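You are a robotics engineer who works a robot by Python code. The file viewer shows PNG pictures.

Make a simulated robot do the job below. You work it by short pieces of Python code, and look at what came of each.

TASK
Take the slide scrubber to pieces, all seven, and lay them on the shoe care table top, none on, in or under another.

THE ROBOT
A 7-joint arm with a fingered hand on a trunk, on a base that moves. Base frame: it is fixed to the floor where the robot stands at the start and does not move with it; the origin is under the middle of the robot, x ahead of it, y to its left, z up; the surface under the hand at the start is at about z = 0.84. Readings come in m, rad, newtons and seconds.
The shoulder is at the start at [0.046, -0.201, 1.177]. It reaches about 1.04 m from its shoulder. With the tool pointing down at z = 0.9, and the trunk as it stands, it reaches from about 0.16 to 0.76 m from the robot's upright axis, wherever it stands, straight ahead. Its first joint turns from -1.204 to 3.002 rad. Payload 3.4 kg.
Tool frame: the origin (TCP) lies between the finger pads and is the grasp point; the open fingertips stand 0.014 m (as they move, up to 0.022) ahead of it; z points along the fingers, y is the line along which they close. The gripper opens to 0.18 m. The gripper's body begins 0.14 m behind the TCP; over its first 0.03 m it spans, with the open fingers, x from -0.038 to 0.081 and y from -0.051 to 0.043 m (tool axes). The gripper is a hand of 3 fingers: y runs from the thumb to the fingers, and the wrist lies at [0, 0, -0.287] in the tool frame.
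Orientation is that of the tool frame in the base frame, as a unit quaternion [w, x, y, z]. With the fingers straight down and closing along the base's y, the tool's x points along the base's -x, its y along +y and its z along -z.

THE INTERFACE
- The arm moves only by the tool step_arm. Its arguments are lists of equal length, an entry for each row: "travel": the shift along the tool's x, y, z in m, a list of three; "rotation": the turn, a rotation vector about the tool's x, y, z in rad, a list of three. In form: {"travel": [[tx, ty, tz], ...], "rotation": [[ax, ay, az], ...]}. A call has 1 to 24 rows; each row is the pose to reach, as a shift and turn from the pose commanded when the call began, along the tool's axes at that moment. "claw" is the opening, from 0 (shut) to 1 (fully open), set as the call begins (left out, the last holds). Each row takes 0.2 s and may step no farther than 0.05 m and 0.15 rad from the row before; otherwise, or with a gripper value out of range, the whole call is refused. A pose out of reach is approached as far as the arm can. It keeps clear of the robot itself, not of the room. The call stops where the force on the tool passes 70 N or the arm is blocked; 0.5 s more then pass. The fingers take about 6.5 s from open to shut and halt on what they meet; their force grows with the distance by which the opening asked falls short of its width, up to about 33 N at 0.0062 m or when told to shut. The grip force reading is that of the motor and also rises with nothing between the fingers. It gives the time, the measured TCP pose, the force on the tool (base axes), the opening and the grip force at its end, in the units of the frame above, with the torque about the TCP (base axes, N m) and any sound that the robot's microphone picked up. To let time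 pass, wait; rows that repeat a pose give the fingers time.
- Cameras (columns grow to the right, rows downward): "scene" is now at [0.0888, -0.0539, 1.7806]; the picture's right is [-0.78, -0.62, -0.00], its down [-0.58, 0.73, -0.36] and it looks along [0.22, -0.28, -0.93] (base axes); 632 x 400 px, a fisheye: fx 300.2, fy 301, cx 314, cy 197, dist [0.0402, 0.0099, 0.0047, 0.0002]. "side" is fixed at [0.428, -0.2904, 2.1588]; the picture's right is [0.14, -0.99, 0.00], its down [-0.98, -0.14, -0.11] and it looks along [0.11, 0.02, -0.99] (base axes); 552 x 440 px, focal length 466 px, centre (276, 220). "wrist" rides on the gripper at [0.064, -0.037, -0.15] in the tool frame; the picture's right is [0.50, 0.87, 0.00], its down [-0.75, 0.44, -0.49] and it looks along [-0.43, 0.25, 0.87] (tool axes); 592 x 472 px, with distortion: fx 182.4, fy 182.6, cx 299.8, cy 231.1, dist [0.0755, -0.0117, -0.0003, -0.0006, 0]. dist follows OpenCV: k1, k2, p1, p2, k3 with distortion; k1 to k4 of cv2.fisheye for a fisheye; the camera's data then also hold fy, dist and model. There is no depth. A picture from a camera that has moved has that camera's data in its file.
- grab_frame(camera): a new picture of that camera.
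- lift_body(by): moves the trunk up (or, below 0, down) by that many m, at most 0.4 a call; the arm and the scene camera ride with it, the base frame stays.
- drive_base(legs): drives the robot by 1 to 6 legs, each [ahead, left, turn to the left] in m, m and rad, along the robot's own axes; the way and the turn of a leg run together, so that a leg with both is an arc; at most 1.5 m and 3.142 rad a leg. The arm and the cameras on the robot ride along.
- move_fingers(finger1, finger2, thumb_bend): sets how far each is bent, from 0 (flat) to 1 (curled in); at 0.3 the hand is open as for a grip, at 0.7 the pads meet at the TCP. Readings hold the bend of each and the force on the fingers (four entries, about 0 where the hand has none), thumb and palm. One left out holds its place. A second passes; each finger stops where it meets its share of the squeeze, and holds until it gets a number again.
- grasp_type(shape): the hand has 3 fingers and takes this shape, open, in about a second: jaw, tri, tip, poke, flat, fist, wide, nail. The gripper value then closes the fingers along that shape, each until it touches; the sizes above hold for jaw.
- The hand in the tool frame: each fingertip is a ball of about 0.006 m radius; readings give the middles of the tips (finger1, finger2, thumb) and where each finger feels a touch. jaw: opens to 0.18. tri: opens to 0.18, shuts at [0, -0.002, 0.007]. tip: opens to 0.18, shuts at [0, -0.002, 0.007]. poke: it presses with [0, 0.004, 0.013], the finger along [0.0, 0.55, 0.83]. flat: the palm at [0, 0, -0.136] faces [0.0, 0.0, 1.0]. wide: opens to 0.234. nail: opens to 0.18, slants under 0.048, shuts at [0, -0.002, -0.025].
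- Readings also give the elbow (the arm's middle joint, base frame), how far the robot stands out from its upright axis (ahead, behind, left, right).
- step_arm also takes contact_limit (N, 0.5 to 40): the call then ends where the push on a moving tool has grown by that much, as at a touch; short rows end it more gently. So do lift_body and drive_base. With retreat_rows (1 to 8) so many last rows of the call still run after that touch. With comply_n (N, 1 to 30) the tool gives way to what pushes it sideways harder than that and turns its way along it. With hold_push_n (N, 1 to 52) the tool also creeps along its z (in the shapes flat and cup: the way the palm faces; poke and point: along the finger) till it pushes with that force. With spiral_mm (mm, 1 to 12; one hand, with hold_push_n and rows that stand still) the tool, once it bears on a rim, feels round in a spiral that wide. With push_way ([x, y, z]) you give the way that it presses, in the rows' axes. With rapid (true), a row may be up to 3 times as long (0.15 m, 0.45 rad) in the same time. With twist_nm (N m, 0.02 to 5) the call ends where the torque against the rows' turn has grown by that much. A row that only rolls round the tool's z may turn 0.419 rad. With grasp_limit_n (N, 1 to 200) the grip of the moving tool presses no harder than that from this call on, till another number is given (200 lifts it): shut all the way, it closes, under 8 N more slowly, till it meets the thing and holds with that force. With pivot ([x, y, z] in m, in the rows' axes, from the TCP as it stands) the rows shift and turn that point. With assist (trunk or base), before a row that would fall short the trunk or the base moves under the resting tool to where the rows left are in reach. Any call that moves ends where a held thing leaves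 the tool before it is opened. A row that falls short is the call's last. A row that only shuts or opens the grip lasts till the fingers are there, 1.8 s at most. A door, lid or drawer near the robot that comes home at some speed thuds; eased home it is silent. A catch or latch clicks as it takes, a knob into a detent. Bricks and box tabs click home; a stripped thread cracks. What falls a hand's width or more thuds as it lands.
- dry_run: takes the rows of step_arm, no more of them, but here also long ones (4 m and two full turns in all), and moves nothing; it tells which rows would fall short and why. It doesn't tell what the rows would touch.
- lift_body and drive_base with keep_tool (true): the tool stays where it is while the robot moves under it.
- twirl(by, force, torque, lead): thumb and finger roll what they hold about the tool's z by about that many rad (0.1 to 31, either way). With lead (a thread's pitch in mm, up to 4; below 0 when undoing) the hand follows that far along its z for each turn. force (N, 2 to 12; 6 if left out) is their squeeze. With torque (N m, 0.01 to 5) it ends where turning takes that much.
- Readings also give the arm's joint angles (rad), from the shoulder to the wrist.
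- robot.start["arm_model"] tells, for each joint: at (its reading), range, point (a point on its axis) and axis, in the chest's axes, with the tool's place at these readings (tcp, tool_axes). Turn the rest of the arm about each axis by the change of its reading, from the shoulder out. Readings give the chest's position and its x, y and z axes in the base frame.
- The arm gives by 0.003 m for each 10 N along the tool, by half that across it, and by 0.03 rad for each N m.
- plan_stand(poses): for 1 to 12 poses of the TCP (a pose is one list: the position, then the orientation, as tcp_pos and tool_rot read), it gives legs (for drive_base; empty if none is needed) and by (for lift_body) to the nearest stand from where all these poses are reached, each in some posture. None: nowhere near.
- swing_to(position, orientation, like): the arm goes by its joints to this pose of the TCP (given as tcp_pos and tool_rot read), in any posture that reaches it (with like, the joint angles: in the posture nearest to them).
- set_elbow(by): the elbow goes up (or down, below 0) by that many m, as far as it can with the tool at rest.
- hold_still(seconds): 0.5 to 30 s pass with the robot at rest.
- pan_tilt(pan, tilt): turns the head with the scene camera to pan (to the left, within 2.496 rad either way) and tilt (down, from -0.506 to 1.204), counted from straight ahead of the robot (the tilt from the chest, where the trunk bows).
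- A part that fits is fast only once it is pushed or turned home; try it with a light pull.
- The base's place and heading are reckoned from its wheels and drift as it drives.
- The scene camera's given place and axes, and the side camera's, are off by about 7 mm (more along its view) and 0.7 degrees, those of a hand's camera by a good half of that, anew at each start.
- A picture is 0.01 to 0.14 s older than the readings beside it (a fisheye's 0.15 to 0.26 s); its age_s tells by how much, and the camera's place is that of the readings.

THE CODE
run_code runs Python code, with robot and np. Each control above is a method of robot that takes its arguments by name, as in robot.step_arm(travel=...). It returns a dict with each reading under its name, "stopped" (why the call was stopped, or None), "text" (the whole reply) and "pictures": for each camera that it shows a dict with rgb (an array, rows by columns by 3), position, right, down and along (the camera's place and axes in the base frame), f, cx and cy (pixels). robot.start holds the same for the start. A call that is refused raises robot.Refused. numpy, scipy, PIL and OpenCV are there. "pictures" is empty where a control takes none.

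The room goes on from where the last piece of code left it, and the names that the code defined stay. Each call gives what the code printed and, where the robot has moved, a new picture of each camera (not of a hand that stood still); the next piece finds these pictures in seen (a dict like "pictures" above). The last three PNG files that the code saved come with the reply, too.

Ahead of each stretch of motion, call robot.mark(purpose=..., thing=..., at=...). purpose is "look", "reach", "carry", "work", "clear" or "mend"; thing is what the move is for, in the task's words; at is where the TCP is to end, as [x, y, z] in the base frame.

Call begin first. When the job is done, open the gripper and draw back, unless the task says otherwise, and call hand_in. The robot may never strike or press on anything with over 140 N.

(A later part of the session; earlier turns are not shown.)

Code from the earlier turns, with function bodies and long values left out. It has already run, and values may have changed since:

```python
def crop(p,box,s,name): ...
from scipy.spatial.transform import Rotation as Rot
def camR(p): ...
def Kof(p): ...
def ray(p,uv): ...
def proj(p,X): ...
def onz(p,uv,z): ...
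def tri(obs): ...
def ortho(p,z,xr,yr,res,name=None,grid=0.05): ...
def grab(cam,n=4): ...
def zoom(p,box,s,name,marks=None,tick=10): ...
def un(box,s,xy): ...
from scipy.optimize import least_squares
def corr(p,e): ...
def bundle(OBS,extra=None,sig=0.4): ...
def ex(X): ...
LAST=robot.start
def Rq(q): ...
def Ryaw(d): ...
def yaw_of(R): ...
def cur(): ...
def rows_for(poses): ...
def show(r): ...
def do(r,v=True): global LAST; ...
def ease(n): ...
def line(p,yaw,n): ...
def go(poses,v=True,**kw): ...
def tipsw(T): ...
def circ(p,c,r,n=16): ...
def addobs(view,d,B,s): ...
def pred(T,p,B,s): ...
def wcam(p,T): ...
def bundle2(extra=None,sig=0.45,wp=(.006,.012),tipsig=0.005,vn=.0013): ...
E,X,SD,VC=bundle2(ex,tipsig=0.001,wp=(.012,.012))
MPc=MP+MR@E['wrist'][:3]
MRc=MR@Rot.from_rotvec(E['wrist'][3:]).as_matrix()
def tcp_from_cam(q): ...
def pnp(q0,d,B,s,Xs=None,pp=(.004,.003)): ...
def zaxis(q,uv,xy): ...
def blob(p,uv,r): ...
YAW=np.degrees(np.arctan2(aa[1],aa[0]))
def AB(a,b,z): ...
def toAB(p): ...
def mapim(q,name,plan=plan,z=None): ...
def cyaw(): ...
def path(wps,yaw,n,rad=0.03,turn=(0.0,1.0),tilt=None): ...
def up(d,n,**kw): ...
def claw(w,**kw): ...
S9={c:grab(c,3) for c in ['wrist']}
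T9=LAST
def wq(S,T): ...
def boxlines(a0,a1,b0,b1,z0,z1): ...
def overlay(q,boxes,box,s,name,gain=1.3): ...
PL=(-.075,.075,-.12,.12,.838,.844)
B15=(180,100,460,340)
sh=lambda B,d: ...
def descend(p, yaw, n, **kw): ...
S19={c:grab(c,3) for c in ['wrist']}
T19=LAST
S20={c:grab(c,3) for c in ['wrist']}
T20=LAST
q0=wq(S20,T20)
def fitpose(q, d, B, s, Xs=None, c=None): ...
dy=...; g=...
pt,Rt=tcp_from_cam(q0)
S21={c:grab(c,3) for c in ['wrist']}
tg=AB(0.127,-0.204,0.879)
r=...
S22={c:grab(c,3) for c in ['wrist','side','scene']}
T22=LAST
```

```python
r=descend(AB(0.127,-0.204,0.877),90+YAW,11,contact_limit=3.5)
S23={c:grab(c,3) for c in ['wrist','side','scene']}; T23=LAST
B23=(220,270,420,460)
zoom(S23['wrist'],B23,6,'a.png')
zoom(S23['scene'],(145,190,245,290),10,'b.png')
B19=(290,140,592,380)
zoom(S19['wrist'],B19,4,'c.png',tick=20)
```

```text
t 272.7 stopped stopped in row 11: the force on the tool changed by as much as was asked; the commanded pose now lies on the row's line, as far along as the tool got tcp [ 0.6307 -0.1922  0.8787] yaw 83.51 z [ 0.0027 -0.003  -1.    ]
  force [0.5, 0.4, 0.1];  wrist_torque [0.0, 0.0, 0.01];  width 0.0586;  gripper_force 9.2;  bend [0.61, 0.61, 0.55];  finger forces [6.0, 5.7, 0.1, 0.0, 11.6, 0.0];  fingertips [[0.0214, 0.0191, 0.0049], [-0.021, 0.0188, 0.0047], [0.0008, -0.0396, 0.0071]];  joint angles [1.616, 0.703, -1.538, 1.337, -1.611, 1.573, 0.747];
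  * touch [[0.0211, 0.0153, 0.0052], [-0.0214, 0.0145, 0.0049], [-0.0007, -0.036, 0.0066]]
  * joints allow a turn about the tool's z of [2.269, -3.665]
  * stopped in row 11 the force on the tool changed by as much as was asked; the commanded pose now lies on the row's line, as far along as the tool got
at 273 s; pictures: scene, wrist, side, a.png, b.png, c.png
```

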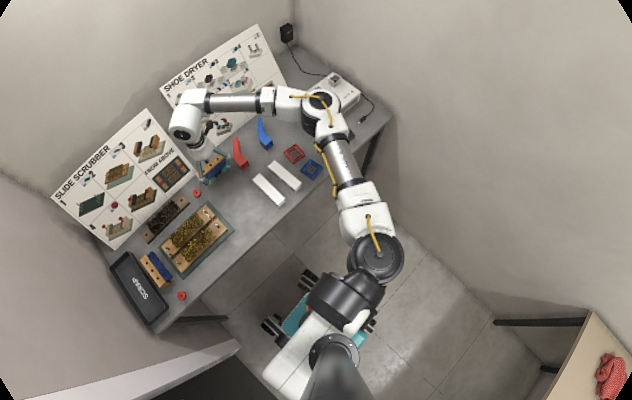

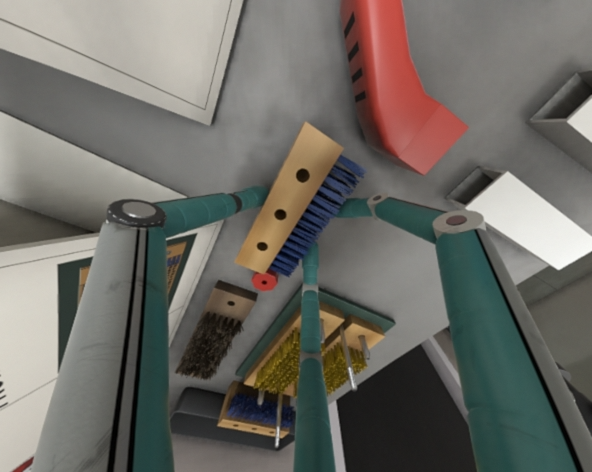

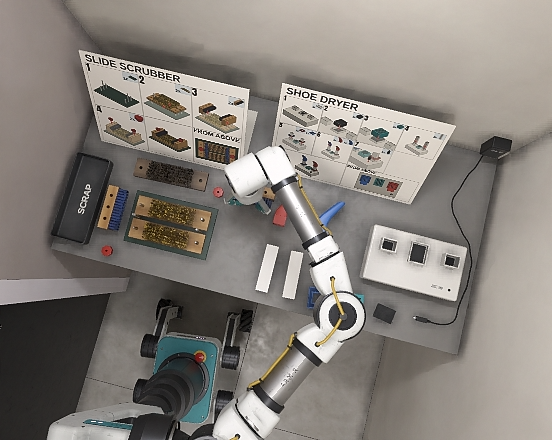

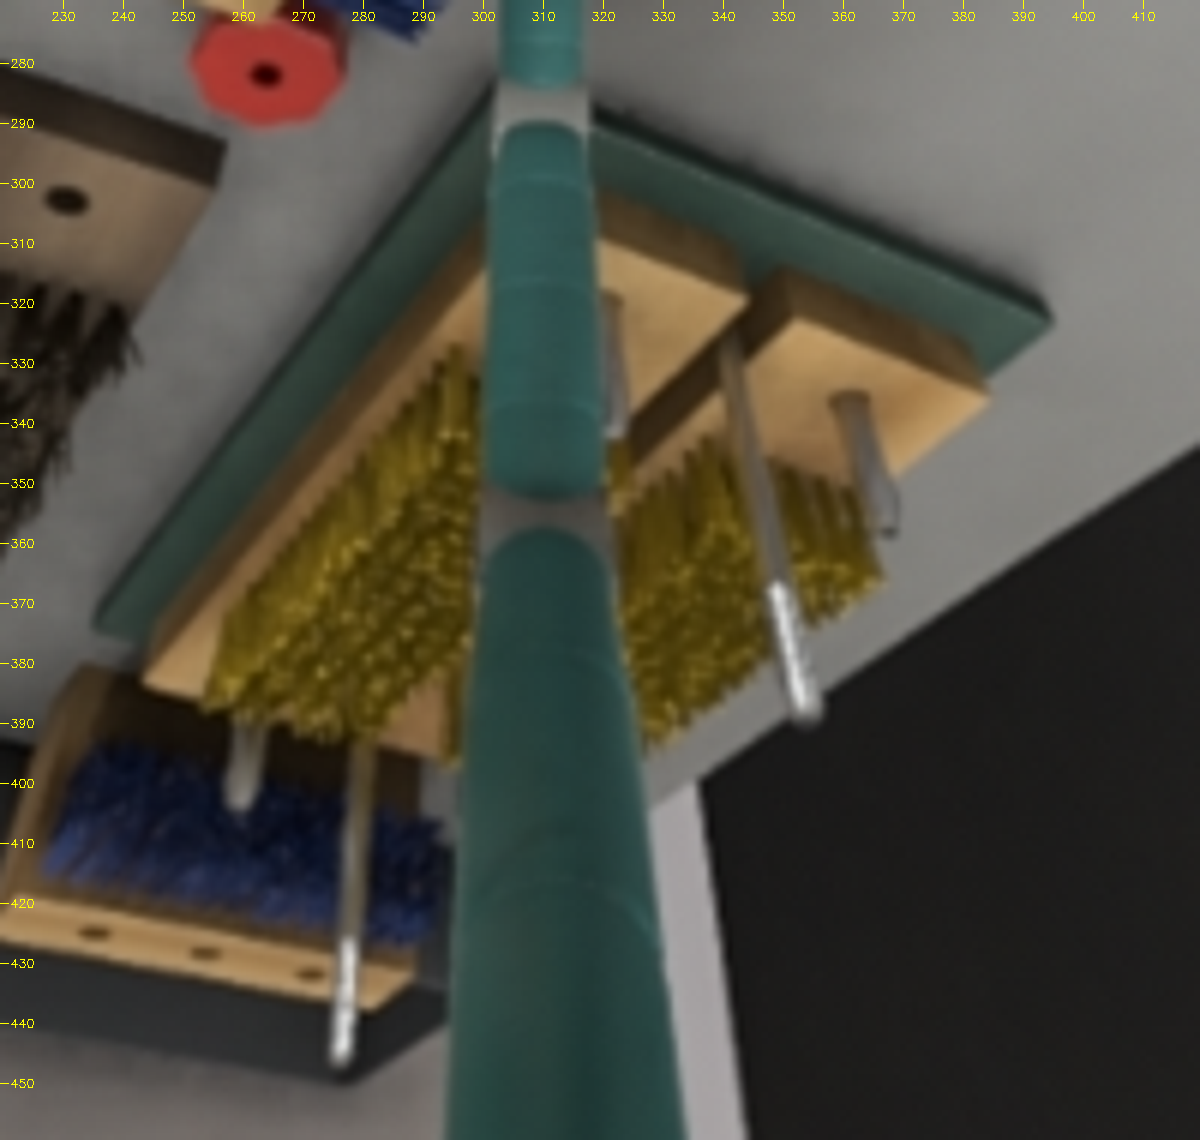

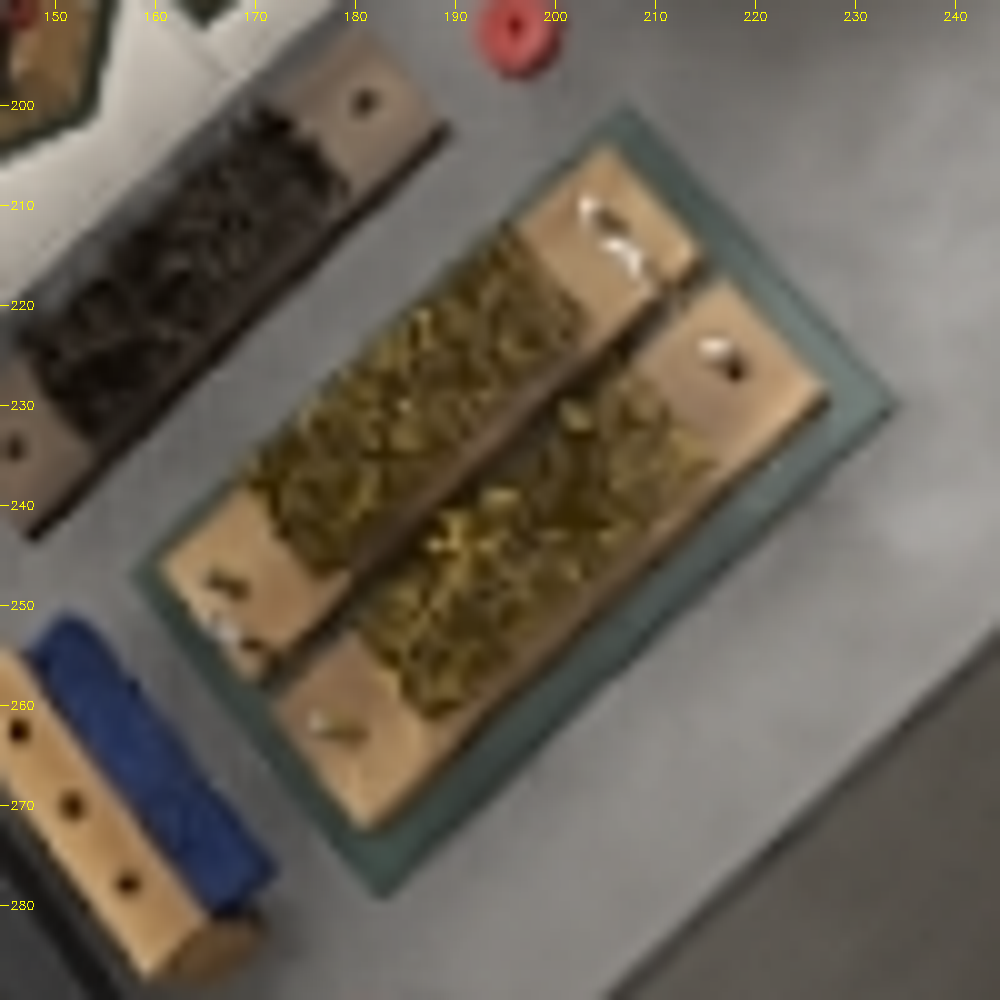

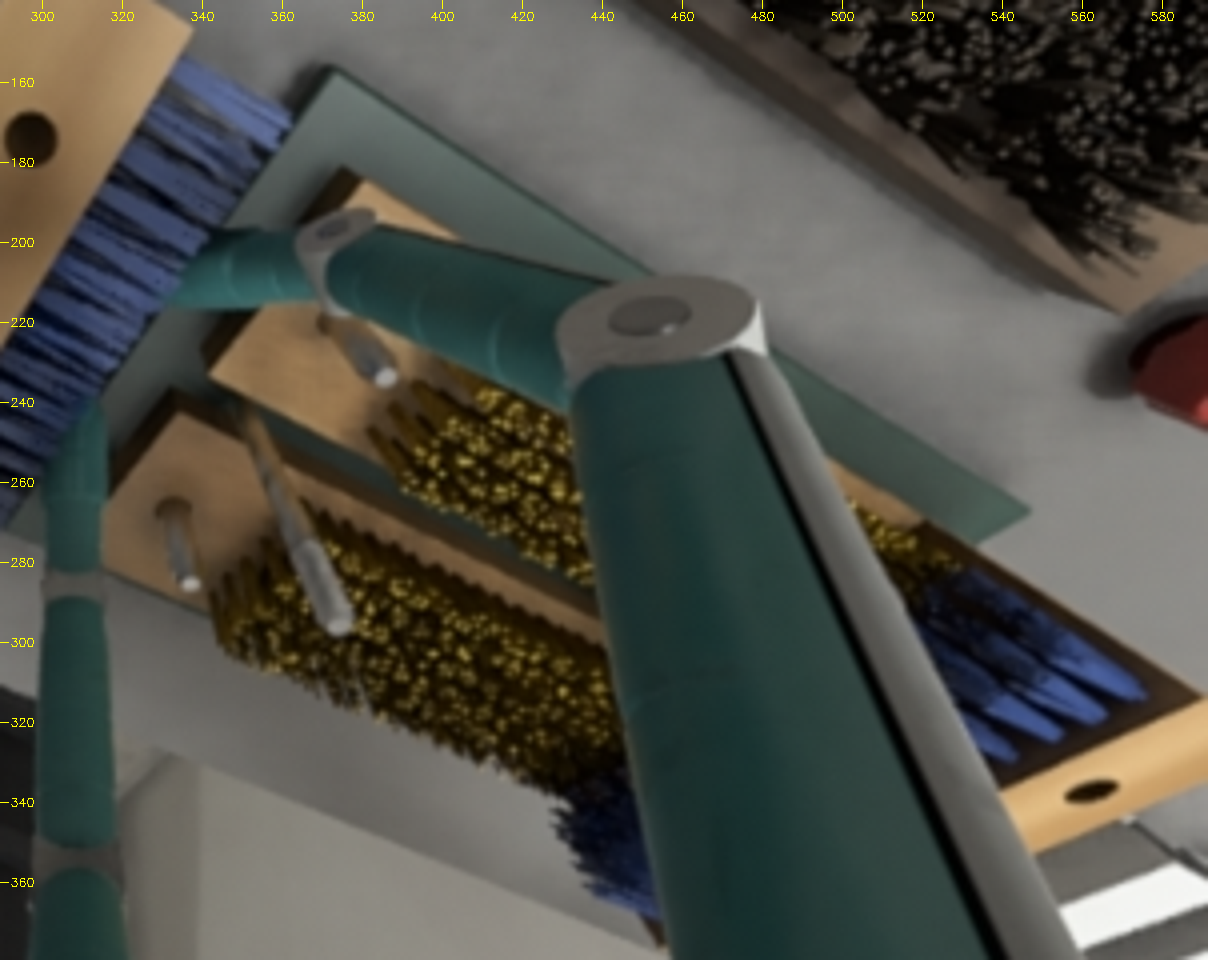

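```python
qd=corr(S22['side'],E['side']); qd=VC['d0']|{'rgb':S22['side']['rgb']}; q23=wq(S23,T23); q19=wq(S19,T19)
BD2=(110,175,230,270)
def t2(n,*o):
    P_,res=tri([(q,un(B,s,uv)) for q,B,s,uv in o]); print(n,toAB(P_),res); return P_
t2('plate NR',(qd,BD2,10,(957,850)),(q23,B23,6,(1056,322)))
t2('plate FL',(qd,BD2,10,(275,150)),(q23,B23,6,(93,628)),(q19,B19,4,(333,68)))
t2('near board, near R',(qd,BD2,10,(908,790)),(q23,B23,6,(991,398)))
t2('near board, far R',(qd,BD2,10,(953,603)),(q23,B23,6,(797,315)))
t2('far board, near R',(qd,BD2,10,(967,560)),(q23,B23,6,(749,298)))
t2('far board, far L',(qd,BD2,10,(292,200)),(q23,B23,6,(142,683)),(q19,B19,4,(362,178)))
t2('far board, near L',(qd,BD2,10,(245,385)),(q19,B19,4,(208,375)))
t2('near board, far L',(qd,BD2,10,(230,428)),(q19,B19,4,(177,415)))
t2('pin NR top',(qd,BD2,10,(857,675)),(q23,B23,6,(888,532)))
t2('stud R top',(qd,BD2,10,(865,545)),(q23,B23,6,(807,713)))
t2('pin NL top',(qd,BD2,10,(238,523)),(q19,B19,4,(190,583)))
t2('pin FL top',(qd,BD2,10,(302,294)),(q19,B19,4,(385,376)))
t2('stud L top',(qd,BD2,10,(230,392)),(q19,B19,4,(338,622)))
t2('bristle near R',(qd,BD2,10,(757,735)),(q23,B23,6,(886,582)))
FN=(-.059,-.005,-.105,.105,.843,.858); FF=(.008,.062,-.105,.105,.843,.858); BN=(-.055,-.009,-.063,.063,.858,.882); BF=(.012,.058,-.063,.063,.858,.882)
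overlay(q23,[FN,FF,BN,BF],B23,6,'a.png')
overlay(q19,[FN,FF,BN,BF],B19,4,'b.png')
overlay(wq(S9,T9),[FN,FF,BN,BF],(150,0,390,220),5,'c.png')
```

```text
plate NR [-0.0712 -0.1197  0.8471] [array([-0.1, -0.1]), array([ 0.3, -0.1])]
plate FL [0.0736 0.1202 0.8465] [array([0.2, 0.3]), array([-0.2,  0.4]), array([ 0.1, -1.3])]
near board, near R [-0.0582 -0.1042  0.8607] [array([-0.1, -0.2]), array([ 0.3, -0.2])]
near board, far R [-0.0049 -0.1033  0.8603] [array([ 0., -0.]), array([-0.1,  0. ])]
far board, near R [ 0.008  -0.1038  0.8613] [array([-0.1, -0.1]), array([ 0.2, -0.1])]
far board, far L [0.0596 0.1065 0.8616] [array([0.3, 0.3]), array([-0.1,  0.6]), array([ 0. , -1.3])]
far board, near L [0.006  0.1054 0.8635] [array([-0.1,  0.1]), array([ 0.4, -0.2])]
near board, far L [-0.0067  0.1058  0.8646] [array([-0.1,  0. ]), array([ 0.3, -0.1])]
pin NR top [-0.0313 -0.0871  0.8875] [array([-0. , -0.1]), array([ 0.2, -0.1])]
stud R top [ 0.0018 -0.087   0.9232] [array([0., 0.]), array([-0.1,  0. ])]
pin NL top [-0.0325  0.0885  0.889 ] [array([-0.1,  0.1]), array([ 0.4, -0.2])]
pin FL top [0.0327 0.0888 0.8888] [array([-0.1,  0.1]), array([ 0.7, -0.4])]
stud L top [0.0001 0.0887 0.9247] [array([-0.1,  0.1]), array([ 0.7, -0.3])]
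bristle near R [-0.0535 -0.0632  0.8807] [array([-0.1, -0.2]), array([ 0.5, -0.2])]
at 273 s; pictures: a.png, b.png, c.png
```

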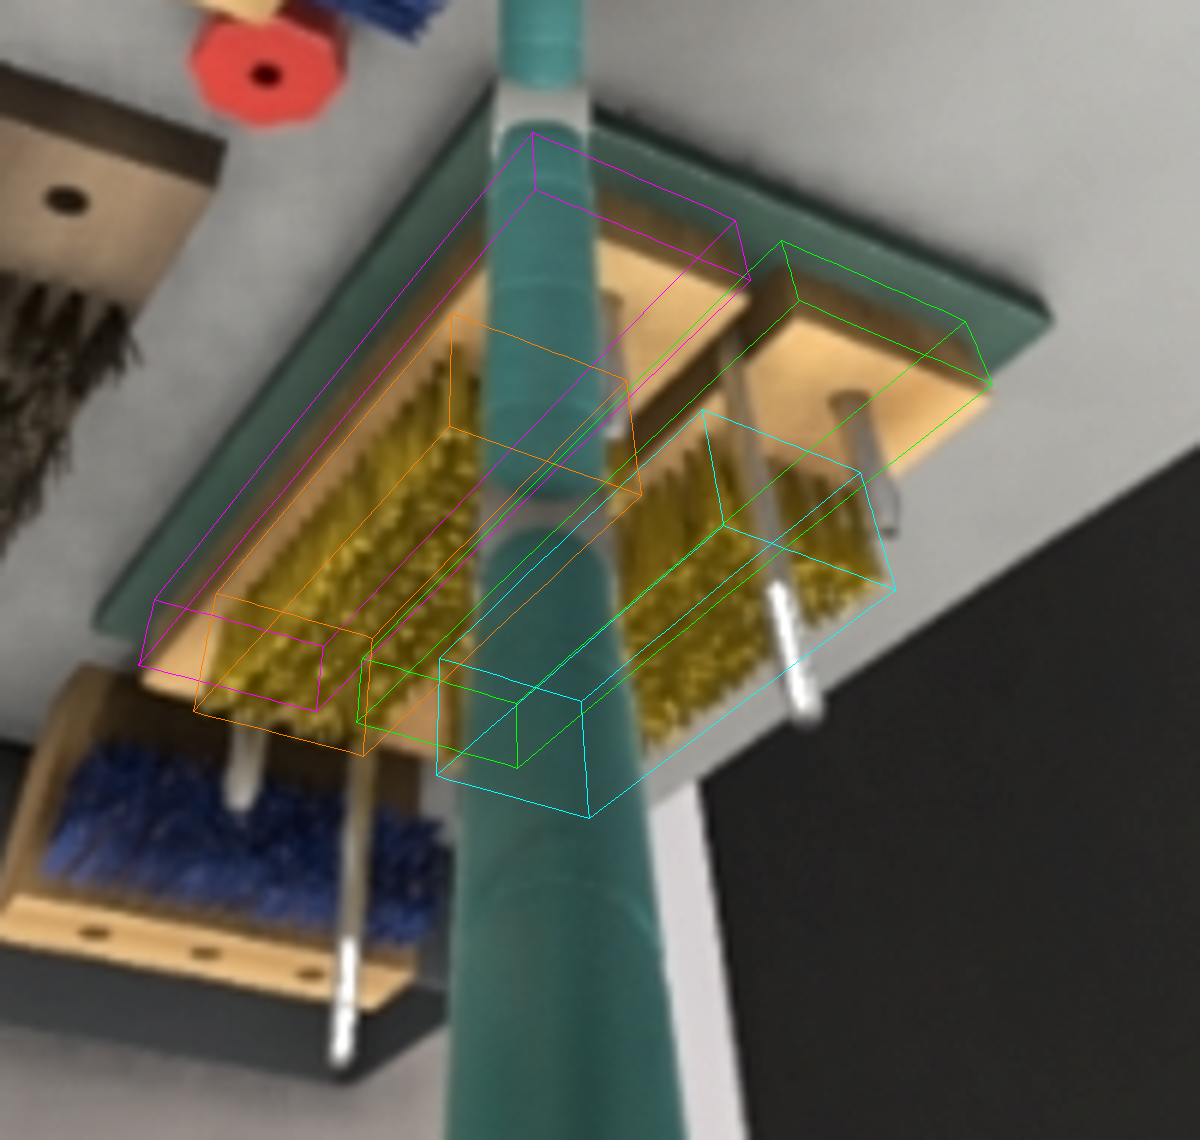

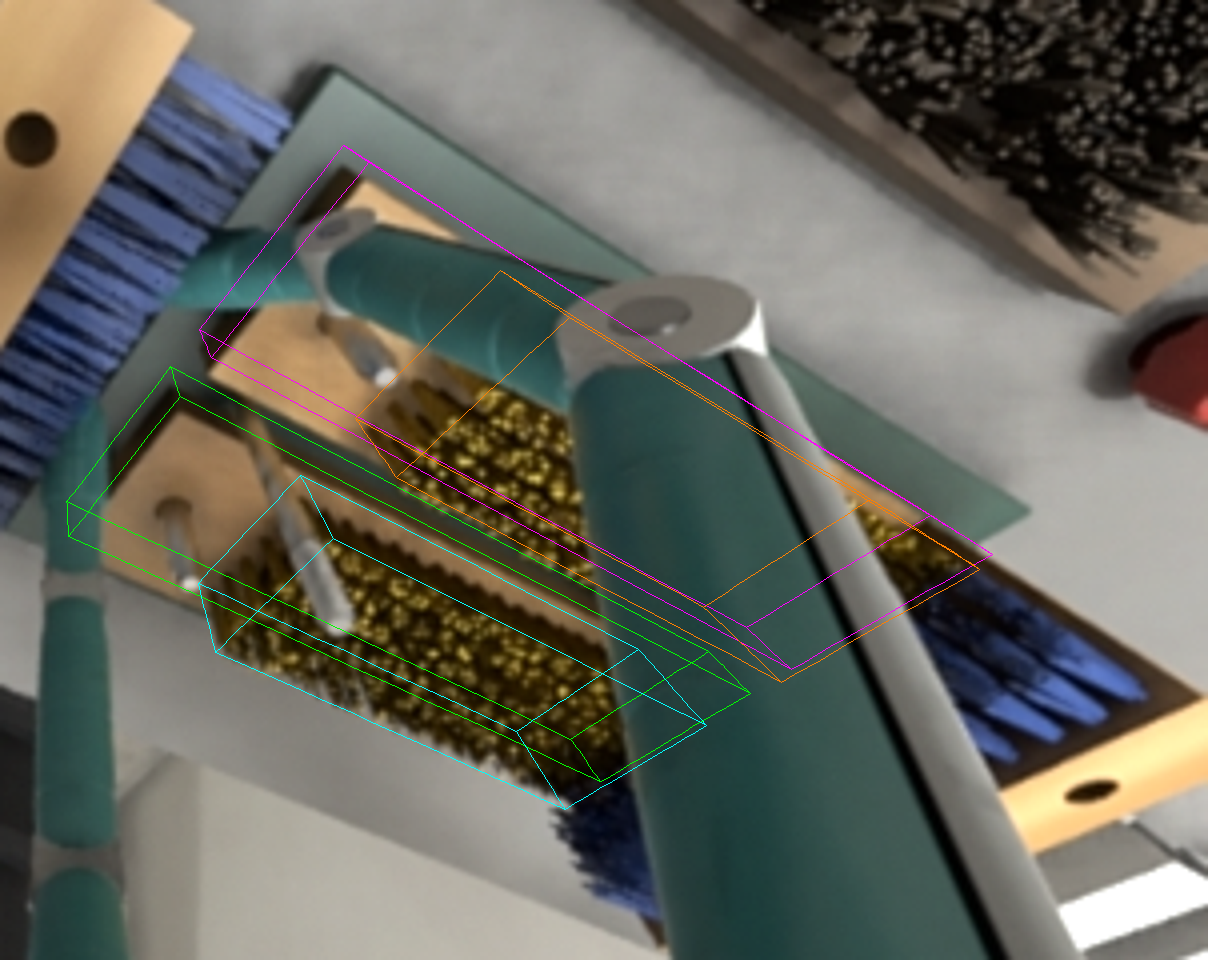

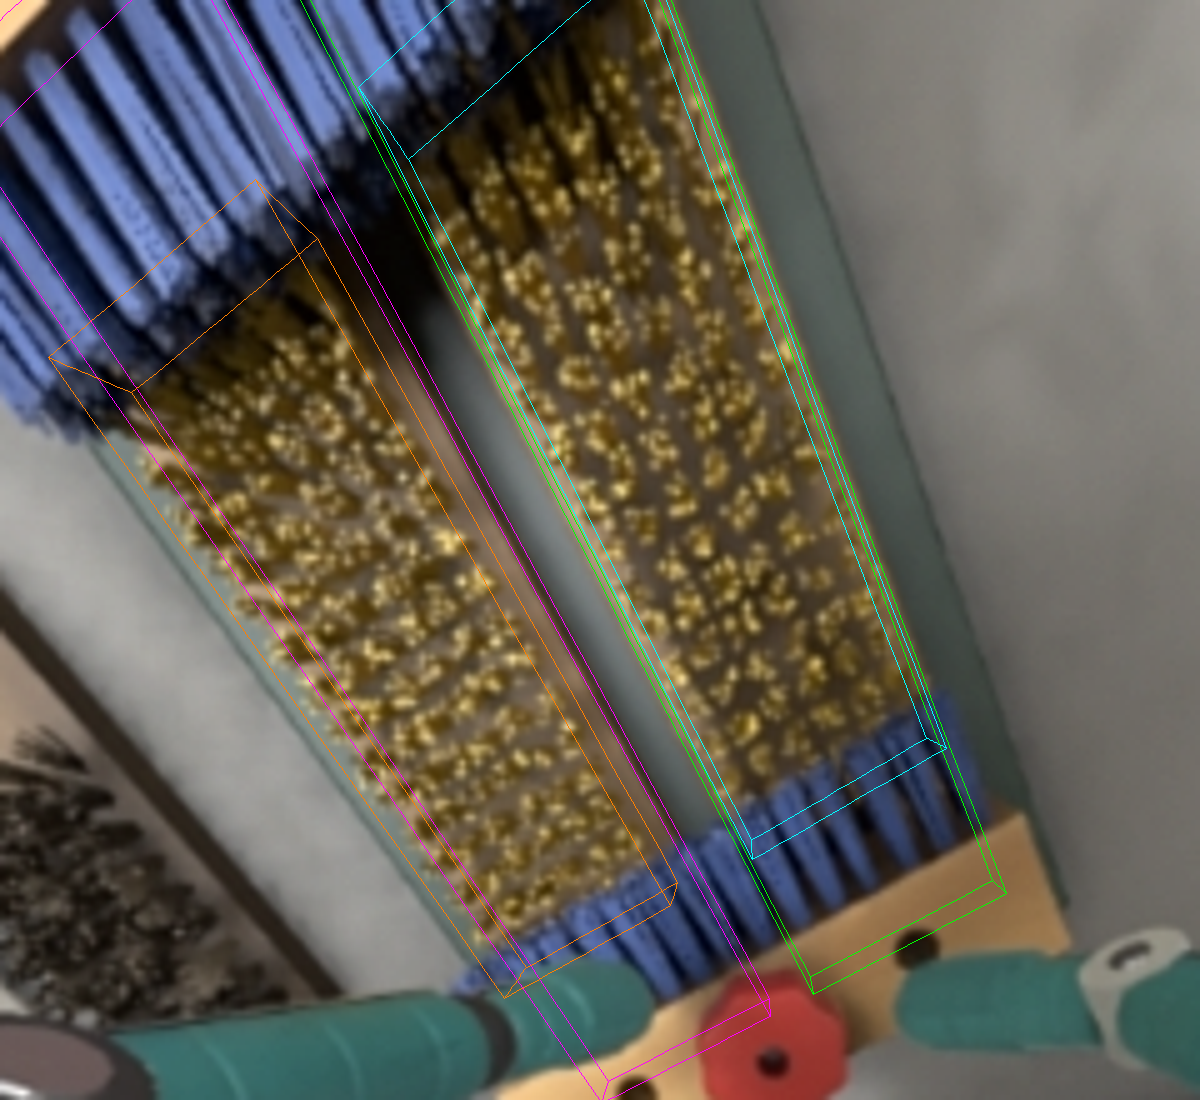

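```python
robot.mark(purpose='clear',thing='right side brush of the slide scrubber',at=[0.63,-0.192,0.93])
r=claw(0.080)
tg=AB(0.0245,0.001,0.879)
if max(r['finger forces'])<1:
    robot.mark(purpose='reach',thing='far flat brush of the slide scrubber',at=tg.round(4).tolist())
    p0=cur()[0]
    r=go(path([np.r_[p0[:2],0.968],AB(0.0245,0.001,0.968),AB(0.0245,0.001,0.903)],90+YAW,17,rad=0.028))
S24={c:grab(c,3) for c in ['wrist']}; T24=LAST
FN=(-.0592,-.0058,-.104,.106,.846,.861); FF=(.007,.0605,-.104,.106,.846,.861); BN=(-.055,-.010,-.062,.064,.861,.881); BF=(.0113,.0563,-.062,.064,.861,.881)
B24=(190,50,450,330)
overlay(wq(S24,T24),[FN,FF,BN,BF],B24,4,'a.png'); zoom(S24['wrist'],B24,4,'b.png',tick=20)
qt=dict(S24['wrist']); qt['position']=MPc; qt['right'],qt['down'],qt['along']=MRc.T
n1=np.array([-0.5,0.866,0])
for uv in [(364,186),(385,186),(408,188),(450,200),(500,225)]:
    d=ray(qt,uv); P_=MPc-d*(MPc@n1)/(d@n1); print(uv,np.hypot(*P_[:2]).round(4),P_[2].round(4))
```

```text
t 274.2 stopped None tcp [ 0.63   -0.1918  0.8797] yaw 83.51 z [ 0.0027 -0.003  -1.    ]
  force [0.2, 0.5, -0.3];  wrist_torque [0.03, 0.01, -0.04];  width 0.08;  gripper_force 0.2;  bend [0.52, 0.52, 0.52];  finger forces [0.1, 0.0, 0.0, 0.1, 0.0, 0.1];  fingertips [[0.0394, 0.0229, 0.0073], [-0.0395, 0.0241, 0.0085], [0.0001, -0.0474, 0.0069]];  joint angles [1.616, 0.703, -1.538, 1.339, -1.611, 1.573, 0.749];
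  * mean force [0.08, -0.07, 0.12]
  * joints allow a turn about the tool's z of [2.269, -3.665]
t 278.1 stopped None tcp [0.5485 0.0206 0.9031] yaw 84.00 z [-0.0027  0.003  -1.    ]
  force [0.1, -0.1, -0.4];  wrist_torque [0.02, 0.04, 0.0];  width 0.08;  gripper_force 0.0;  bend [0.52, 0.52, 0.52];  finger forces [0.0, 0.0, 0.0, 0.0, 0.1, 0.1];  fingertips [[0.0403, 0.0236, 0.0066], [-0.0395, 0.0241, 0.0085], [0.0001, -0.0474, 0.0069]];  joint angles [1.649, 0.37, -1.532, 1.475, -1.578, 1.604, 1.208];
  * joints allow a turn about the tool's z of [1.745, -4.189]
(364, 186) 0.0537 0.0059
(385, 186) 0.0628 -0.0114
(408, 188) 0.0693 -0.0282
(450, 200) 0.0734 -0.0554
(500, 225) 0.0726 -0.079
at 278 s; pictures: scene, wrist, side, a.png, b.png
```

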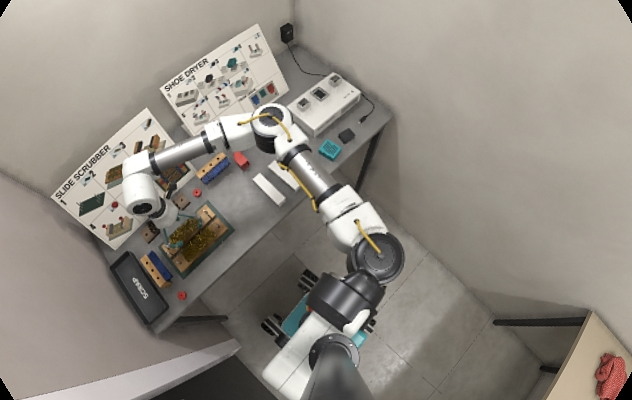

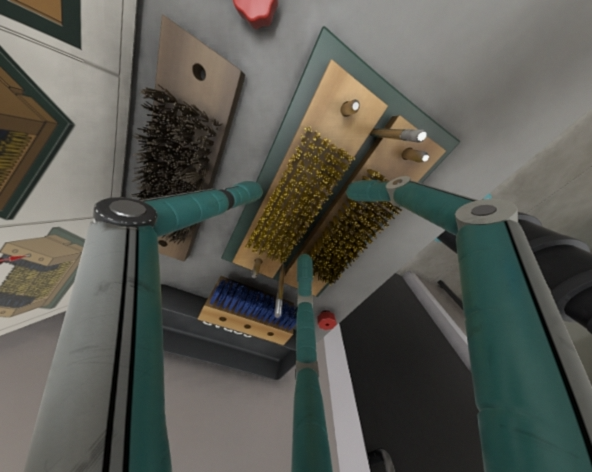

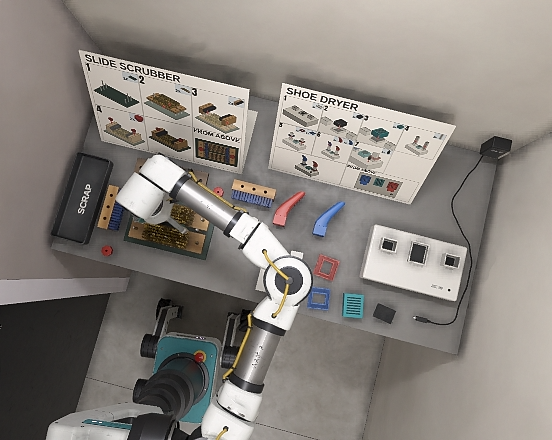

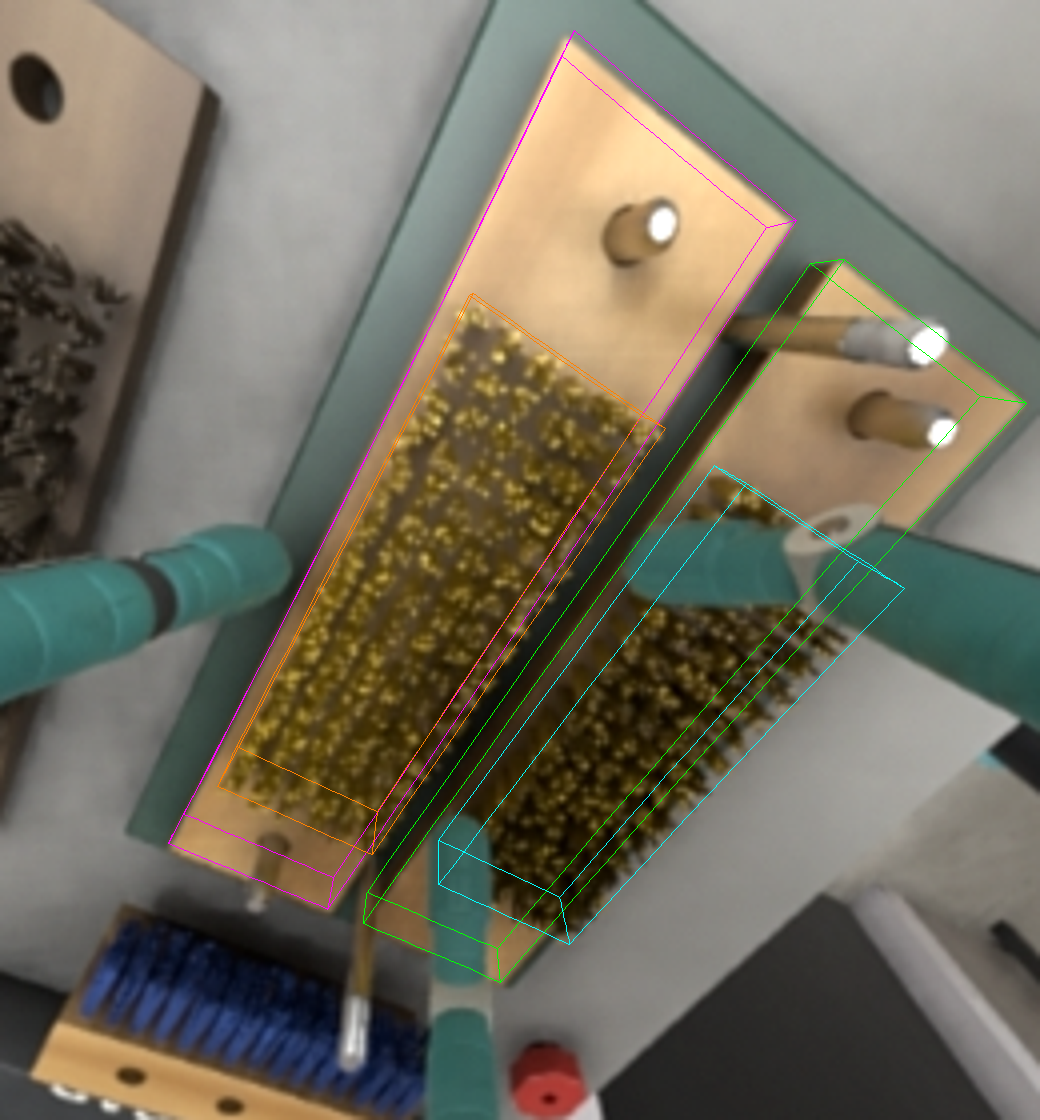

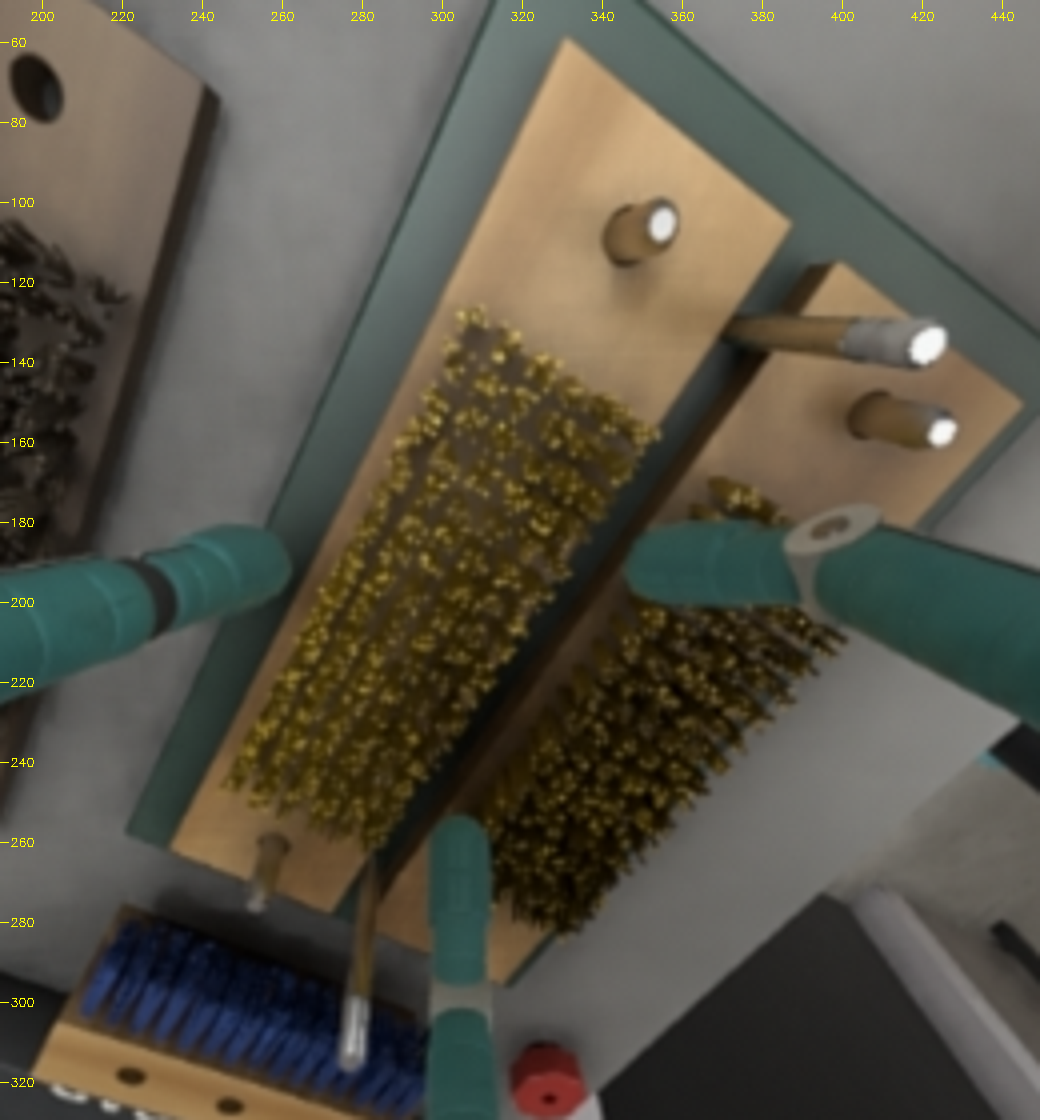

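```python
def boardpts(B,z): return dict(nR=AB(B[0],B[2],z),fR=AB(B[1],B[2],z),nL=AB(B[0],B[3],z),fL=AB(B[1],B[3],z))
q0=wq(S24,T24)
g,dy=fitpose(q0,dict(fR=(567,36),nR=(794,223),fL=(169,850),nL=(331,913)),B24,4,Xs=boardpts(FF,0.861),c=AB(0.03375-0.009,0.001,0.8795))
gN,dyN=fitpose(q0,dict(fR=(838,261),nR=(1025,404),nL=(499,985)),B24,4,Xs=boardpts(FN,0.861),c=AB(-0.0325,0.001,0.8795))
pt,Rt=tcp_from_cam(q0); print(g,pt,cur()[0])
r=descend(g+cur()[0]-pt,90+YAW+dy,7,claw=0.0765/0.18,contact_limit=3.5)
if r['stopped'] is None and max(r['finger forces'])<2: r=claw(0.048,grasp_limit_n=12)
S25={c:grab(c,3) for c in ['wrist']}; T25=LAST
overlay(wq(S25,T25),[FN,FF,BN,BF],B24,4,'a.png')
```

```text
shift [-0.0003  0.0009] deg 0.4889517139341617 rms 0.3601891977835786
shift [0.0002 0.0006] deg 0.21229070363269595 rms 0.37408022339567293
[0.5497 0.0238 0.8795] [0.549  0.0204 0.9035] [0.5485 0.0206 0.9031]
t 280.0 stopped None tcp [0.5485 0.0249 0.8798] yaw 84.16 z [ 0.0001  0.0028 -1.    ]
  force [0.8, -0.5, 0.3];  wrist_torque [-0.05, 0.03, 0.02];  width 0.076;  gripper_force 0.0;  bend [0.53, 0.53, 0.53];  finger forces [0.5, 0.2, 0.0, 0.0, 0.0, 0.1];  fingertips [[0.0395, 0.0223, 0.0074], [-0.0383, 0.0225, 0.008], [0.0003, -0.0431, 0.0065]];  joint angles [1.618, 0.36, -1.55, 1.468, -1.606, 1.573, 1.21];
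  * touch [[0.0465, 0.0328, -0.0037], None, None]
  * joints allow a turn about the tool's z of [1.745, -4.189]
t 282.1 stopped None tcp [0.5488 0.0246 0.88  ] yaw 84.16 z [-0.0027  0.003  -1.    ]
  force [-0.4, 0.8, 0.4];  wrist_torque [0.02, 0.01, 0.01];  width 0.0554;  gripper_force 12.0;  bend [0.61, 0.61, 0.56];  finger forces [8.6, 8.9, 0.1, 0.0, 16.5, 0.1];  fingertips [[0.0222, 0.0145, 0.0057], [-0.0228, 0.0148, 0.0063], [0.0003, -0.0383, 0.0065]];  joint angles [1.618, 0.361, -1.55, 1.466, -1.606, 1.574, 1.21];
  * mean force [0.58, 0.03, 0.11]
  * touch [[0.0221, 0.0104, 0.0062], [-0.0212, 0.012, 0.0068], [0.0005, -0.0334, 0.007]]
  * joints allow a turn about the tool's z of [1.745, -4.189]
at 282 s; pictures: scene, wrist, side, a.png
```

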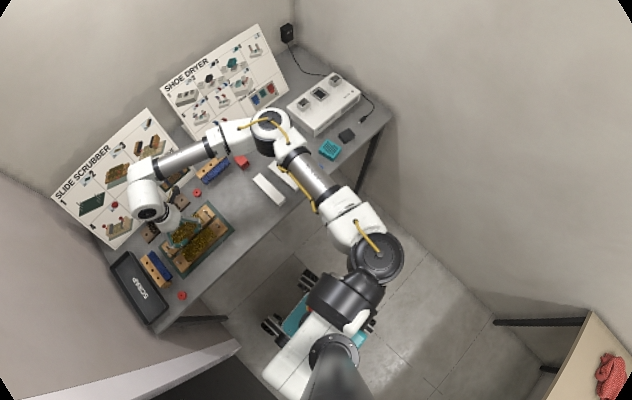

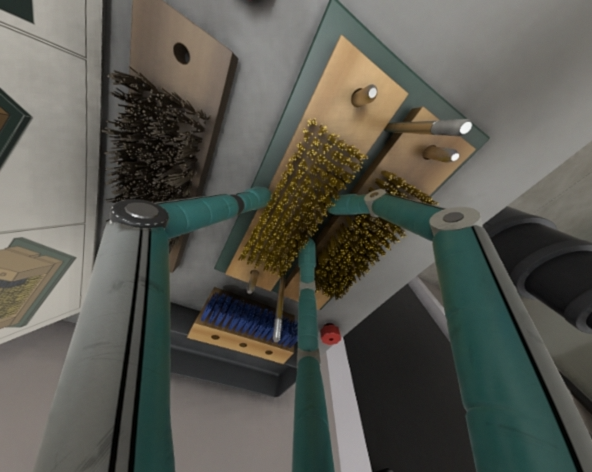

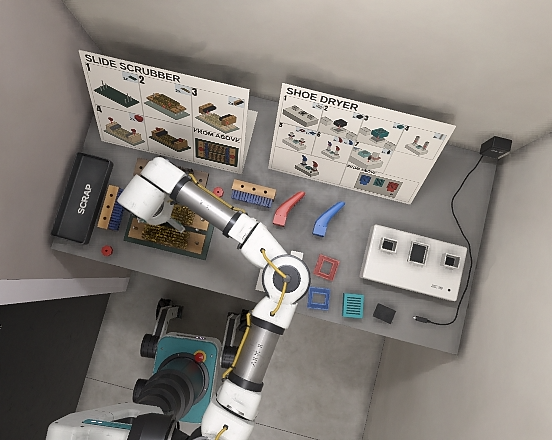

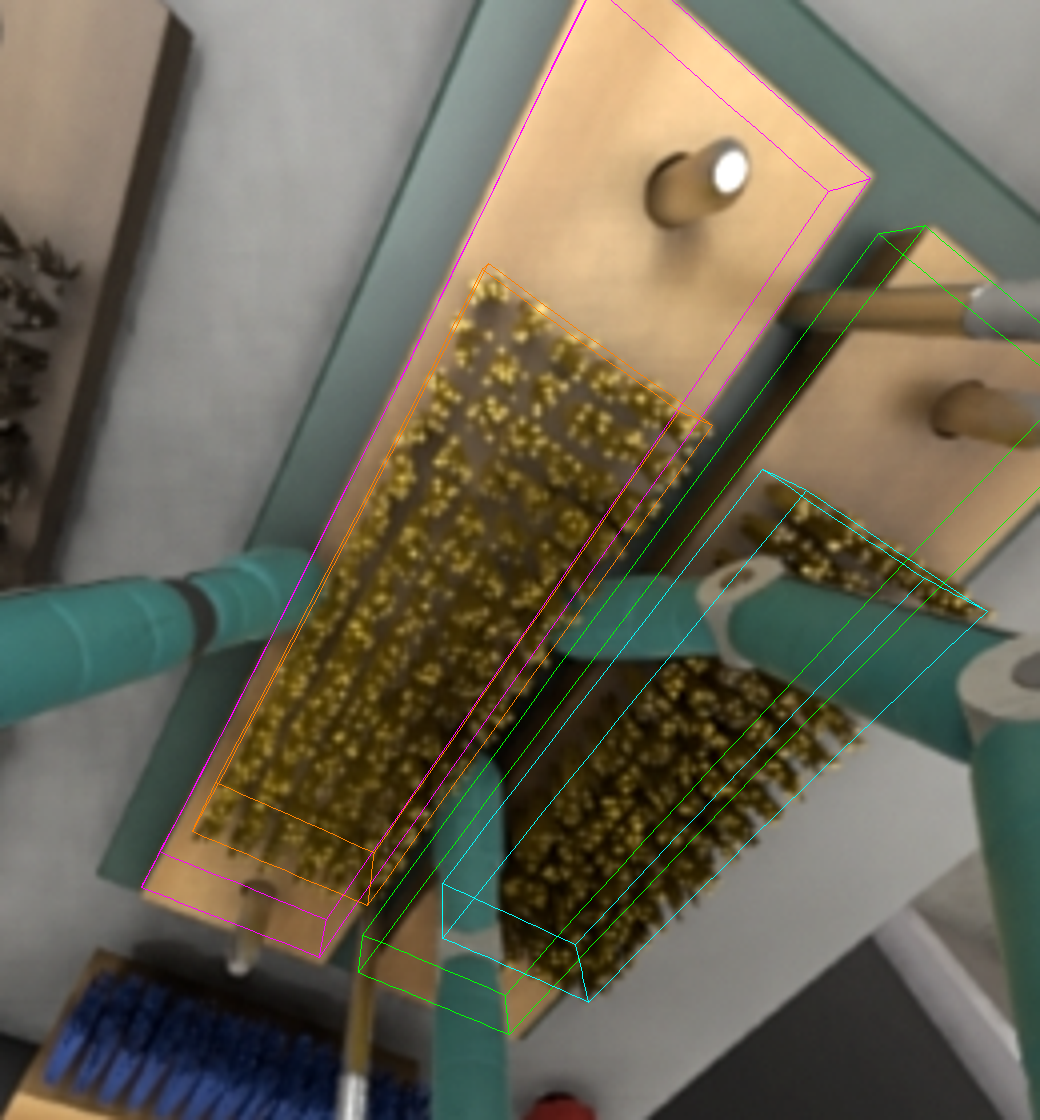

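```python
tg=AB(-0.02,-0.207,0.871)
robot.mark(purpose='carry',thing='far flat brush of the slide scrubber',at=tg.round(4).tolist())
r=go(path([cur()[0]+[0,0,0.05]],cyaw(),9),contact_limit=6)
S26={c:grab(c,3) for c in ['wrist']}; T26=LAST
d=np.array([0,0,cur()[0][2]-0.88])
overlay(wq(S26,T26),[FN,sh(FF,d)],(190,20,470,330),4,'a.png')
```

```text
t 285.4 stopped None tcp [0.5479 0.0252 0.9287] yaw 84.16 z [-0.0015 -0.0013 -1.    ]
  force [1.1, 0.4, -1.3];  wrist_torque [-0.02, -0.02, -0.01];  width 0.0555;  gripper_force 11.9;  bend [0.61, 0.61, 0.55];  finger forces [8.2, 8.7, 0.1, 0.0, 17.0, 0.0];  fingertips [[0.0225, 0.0147, 0.0067], [-0.0228, 0.0148, 0.0063], [0.0003, -0.0383, 0.0065]];  joint angles [1.682, 0.354, -1.513, 1.463, -1.557, 1.642, 1.213];
  * touch [[0.0226, 0.0105, 0.0054], [-0.0224, 0.0107, 0.0058], [-0.0001, -0.0348, 0.0069]]
  * joints allow a turn about the tool's z of [1.745, -4.189]
at 285 s; pictures: scene, wrist, side, a.png
```

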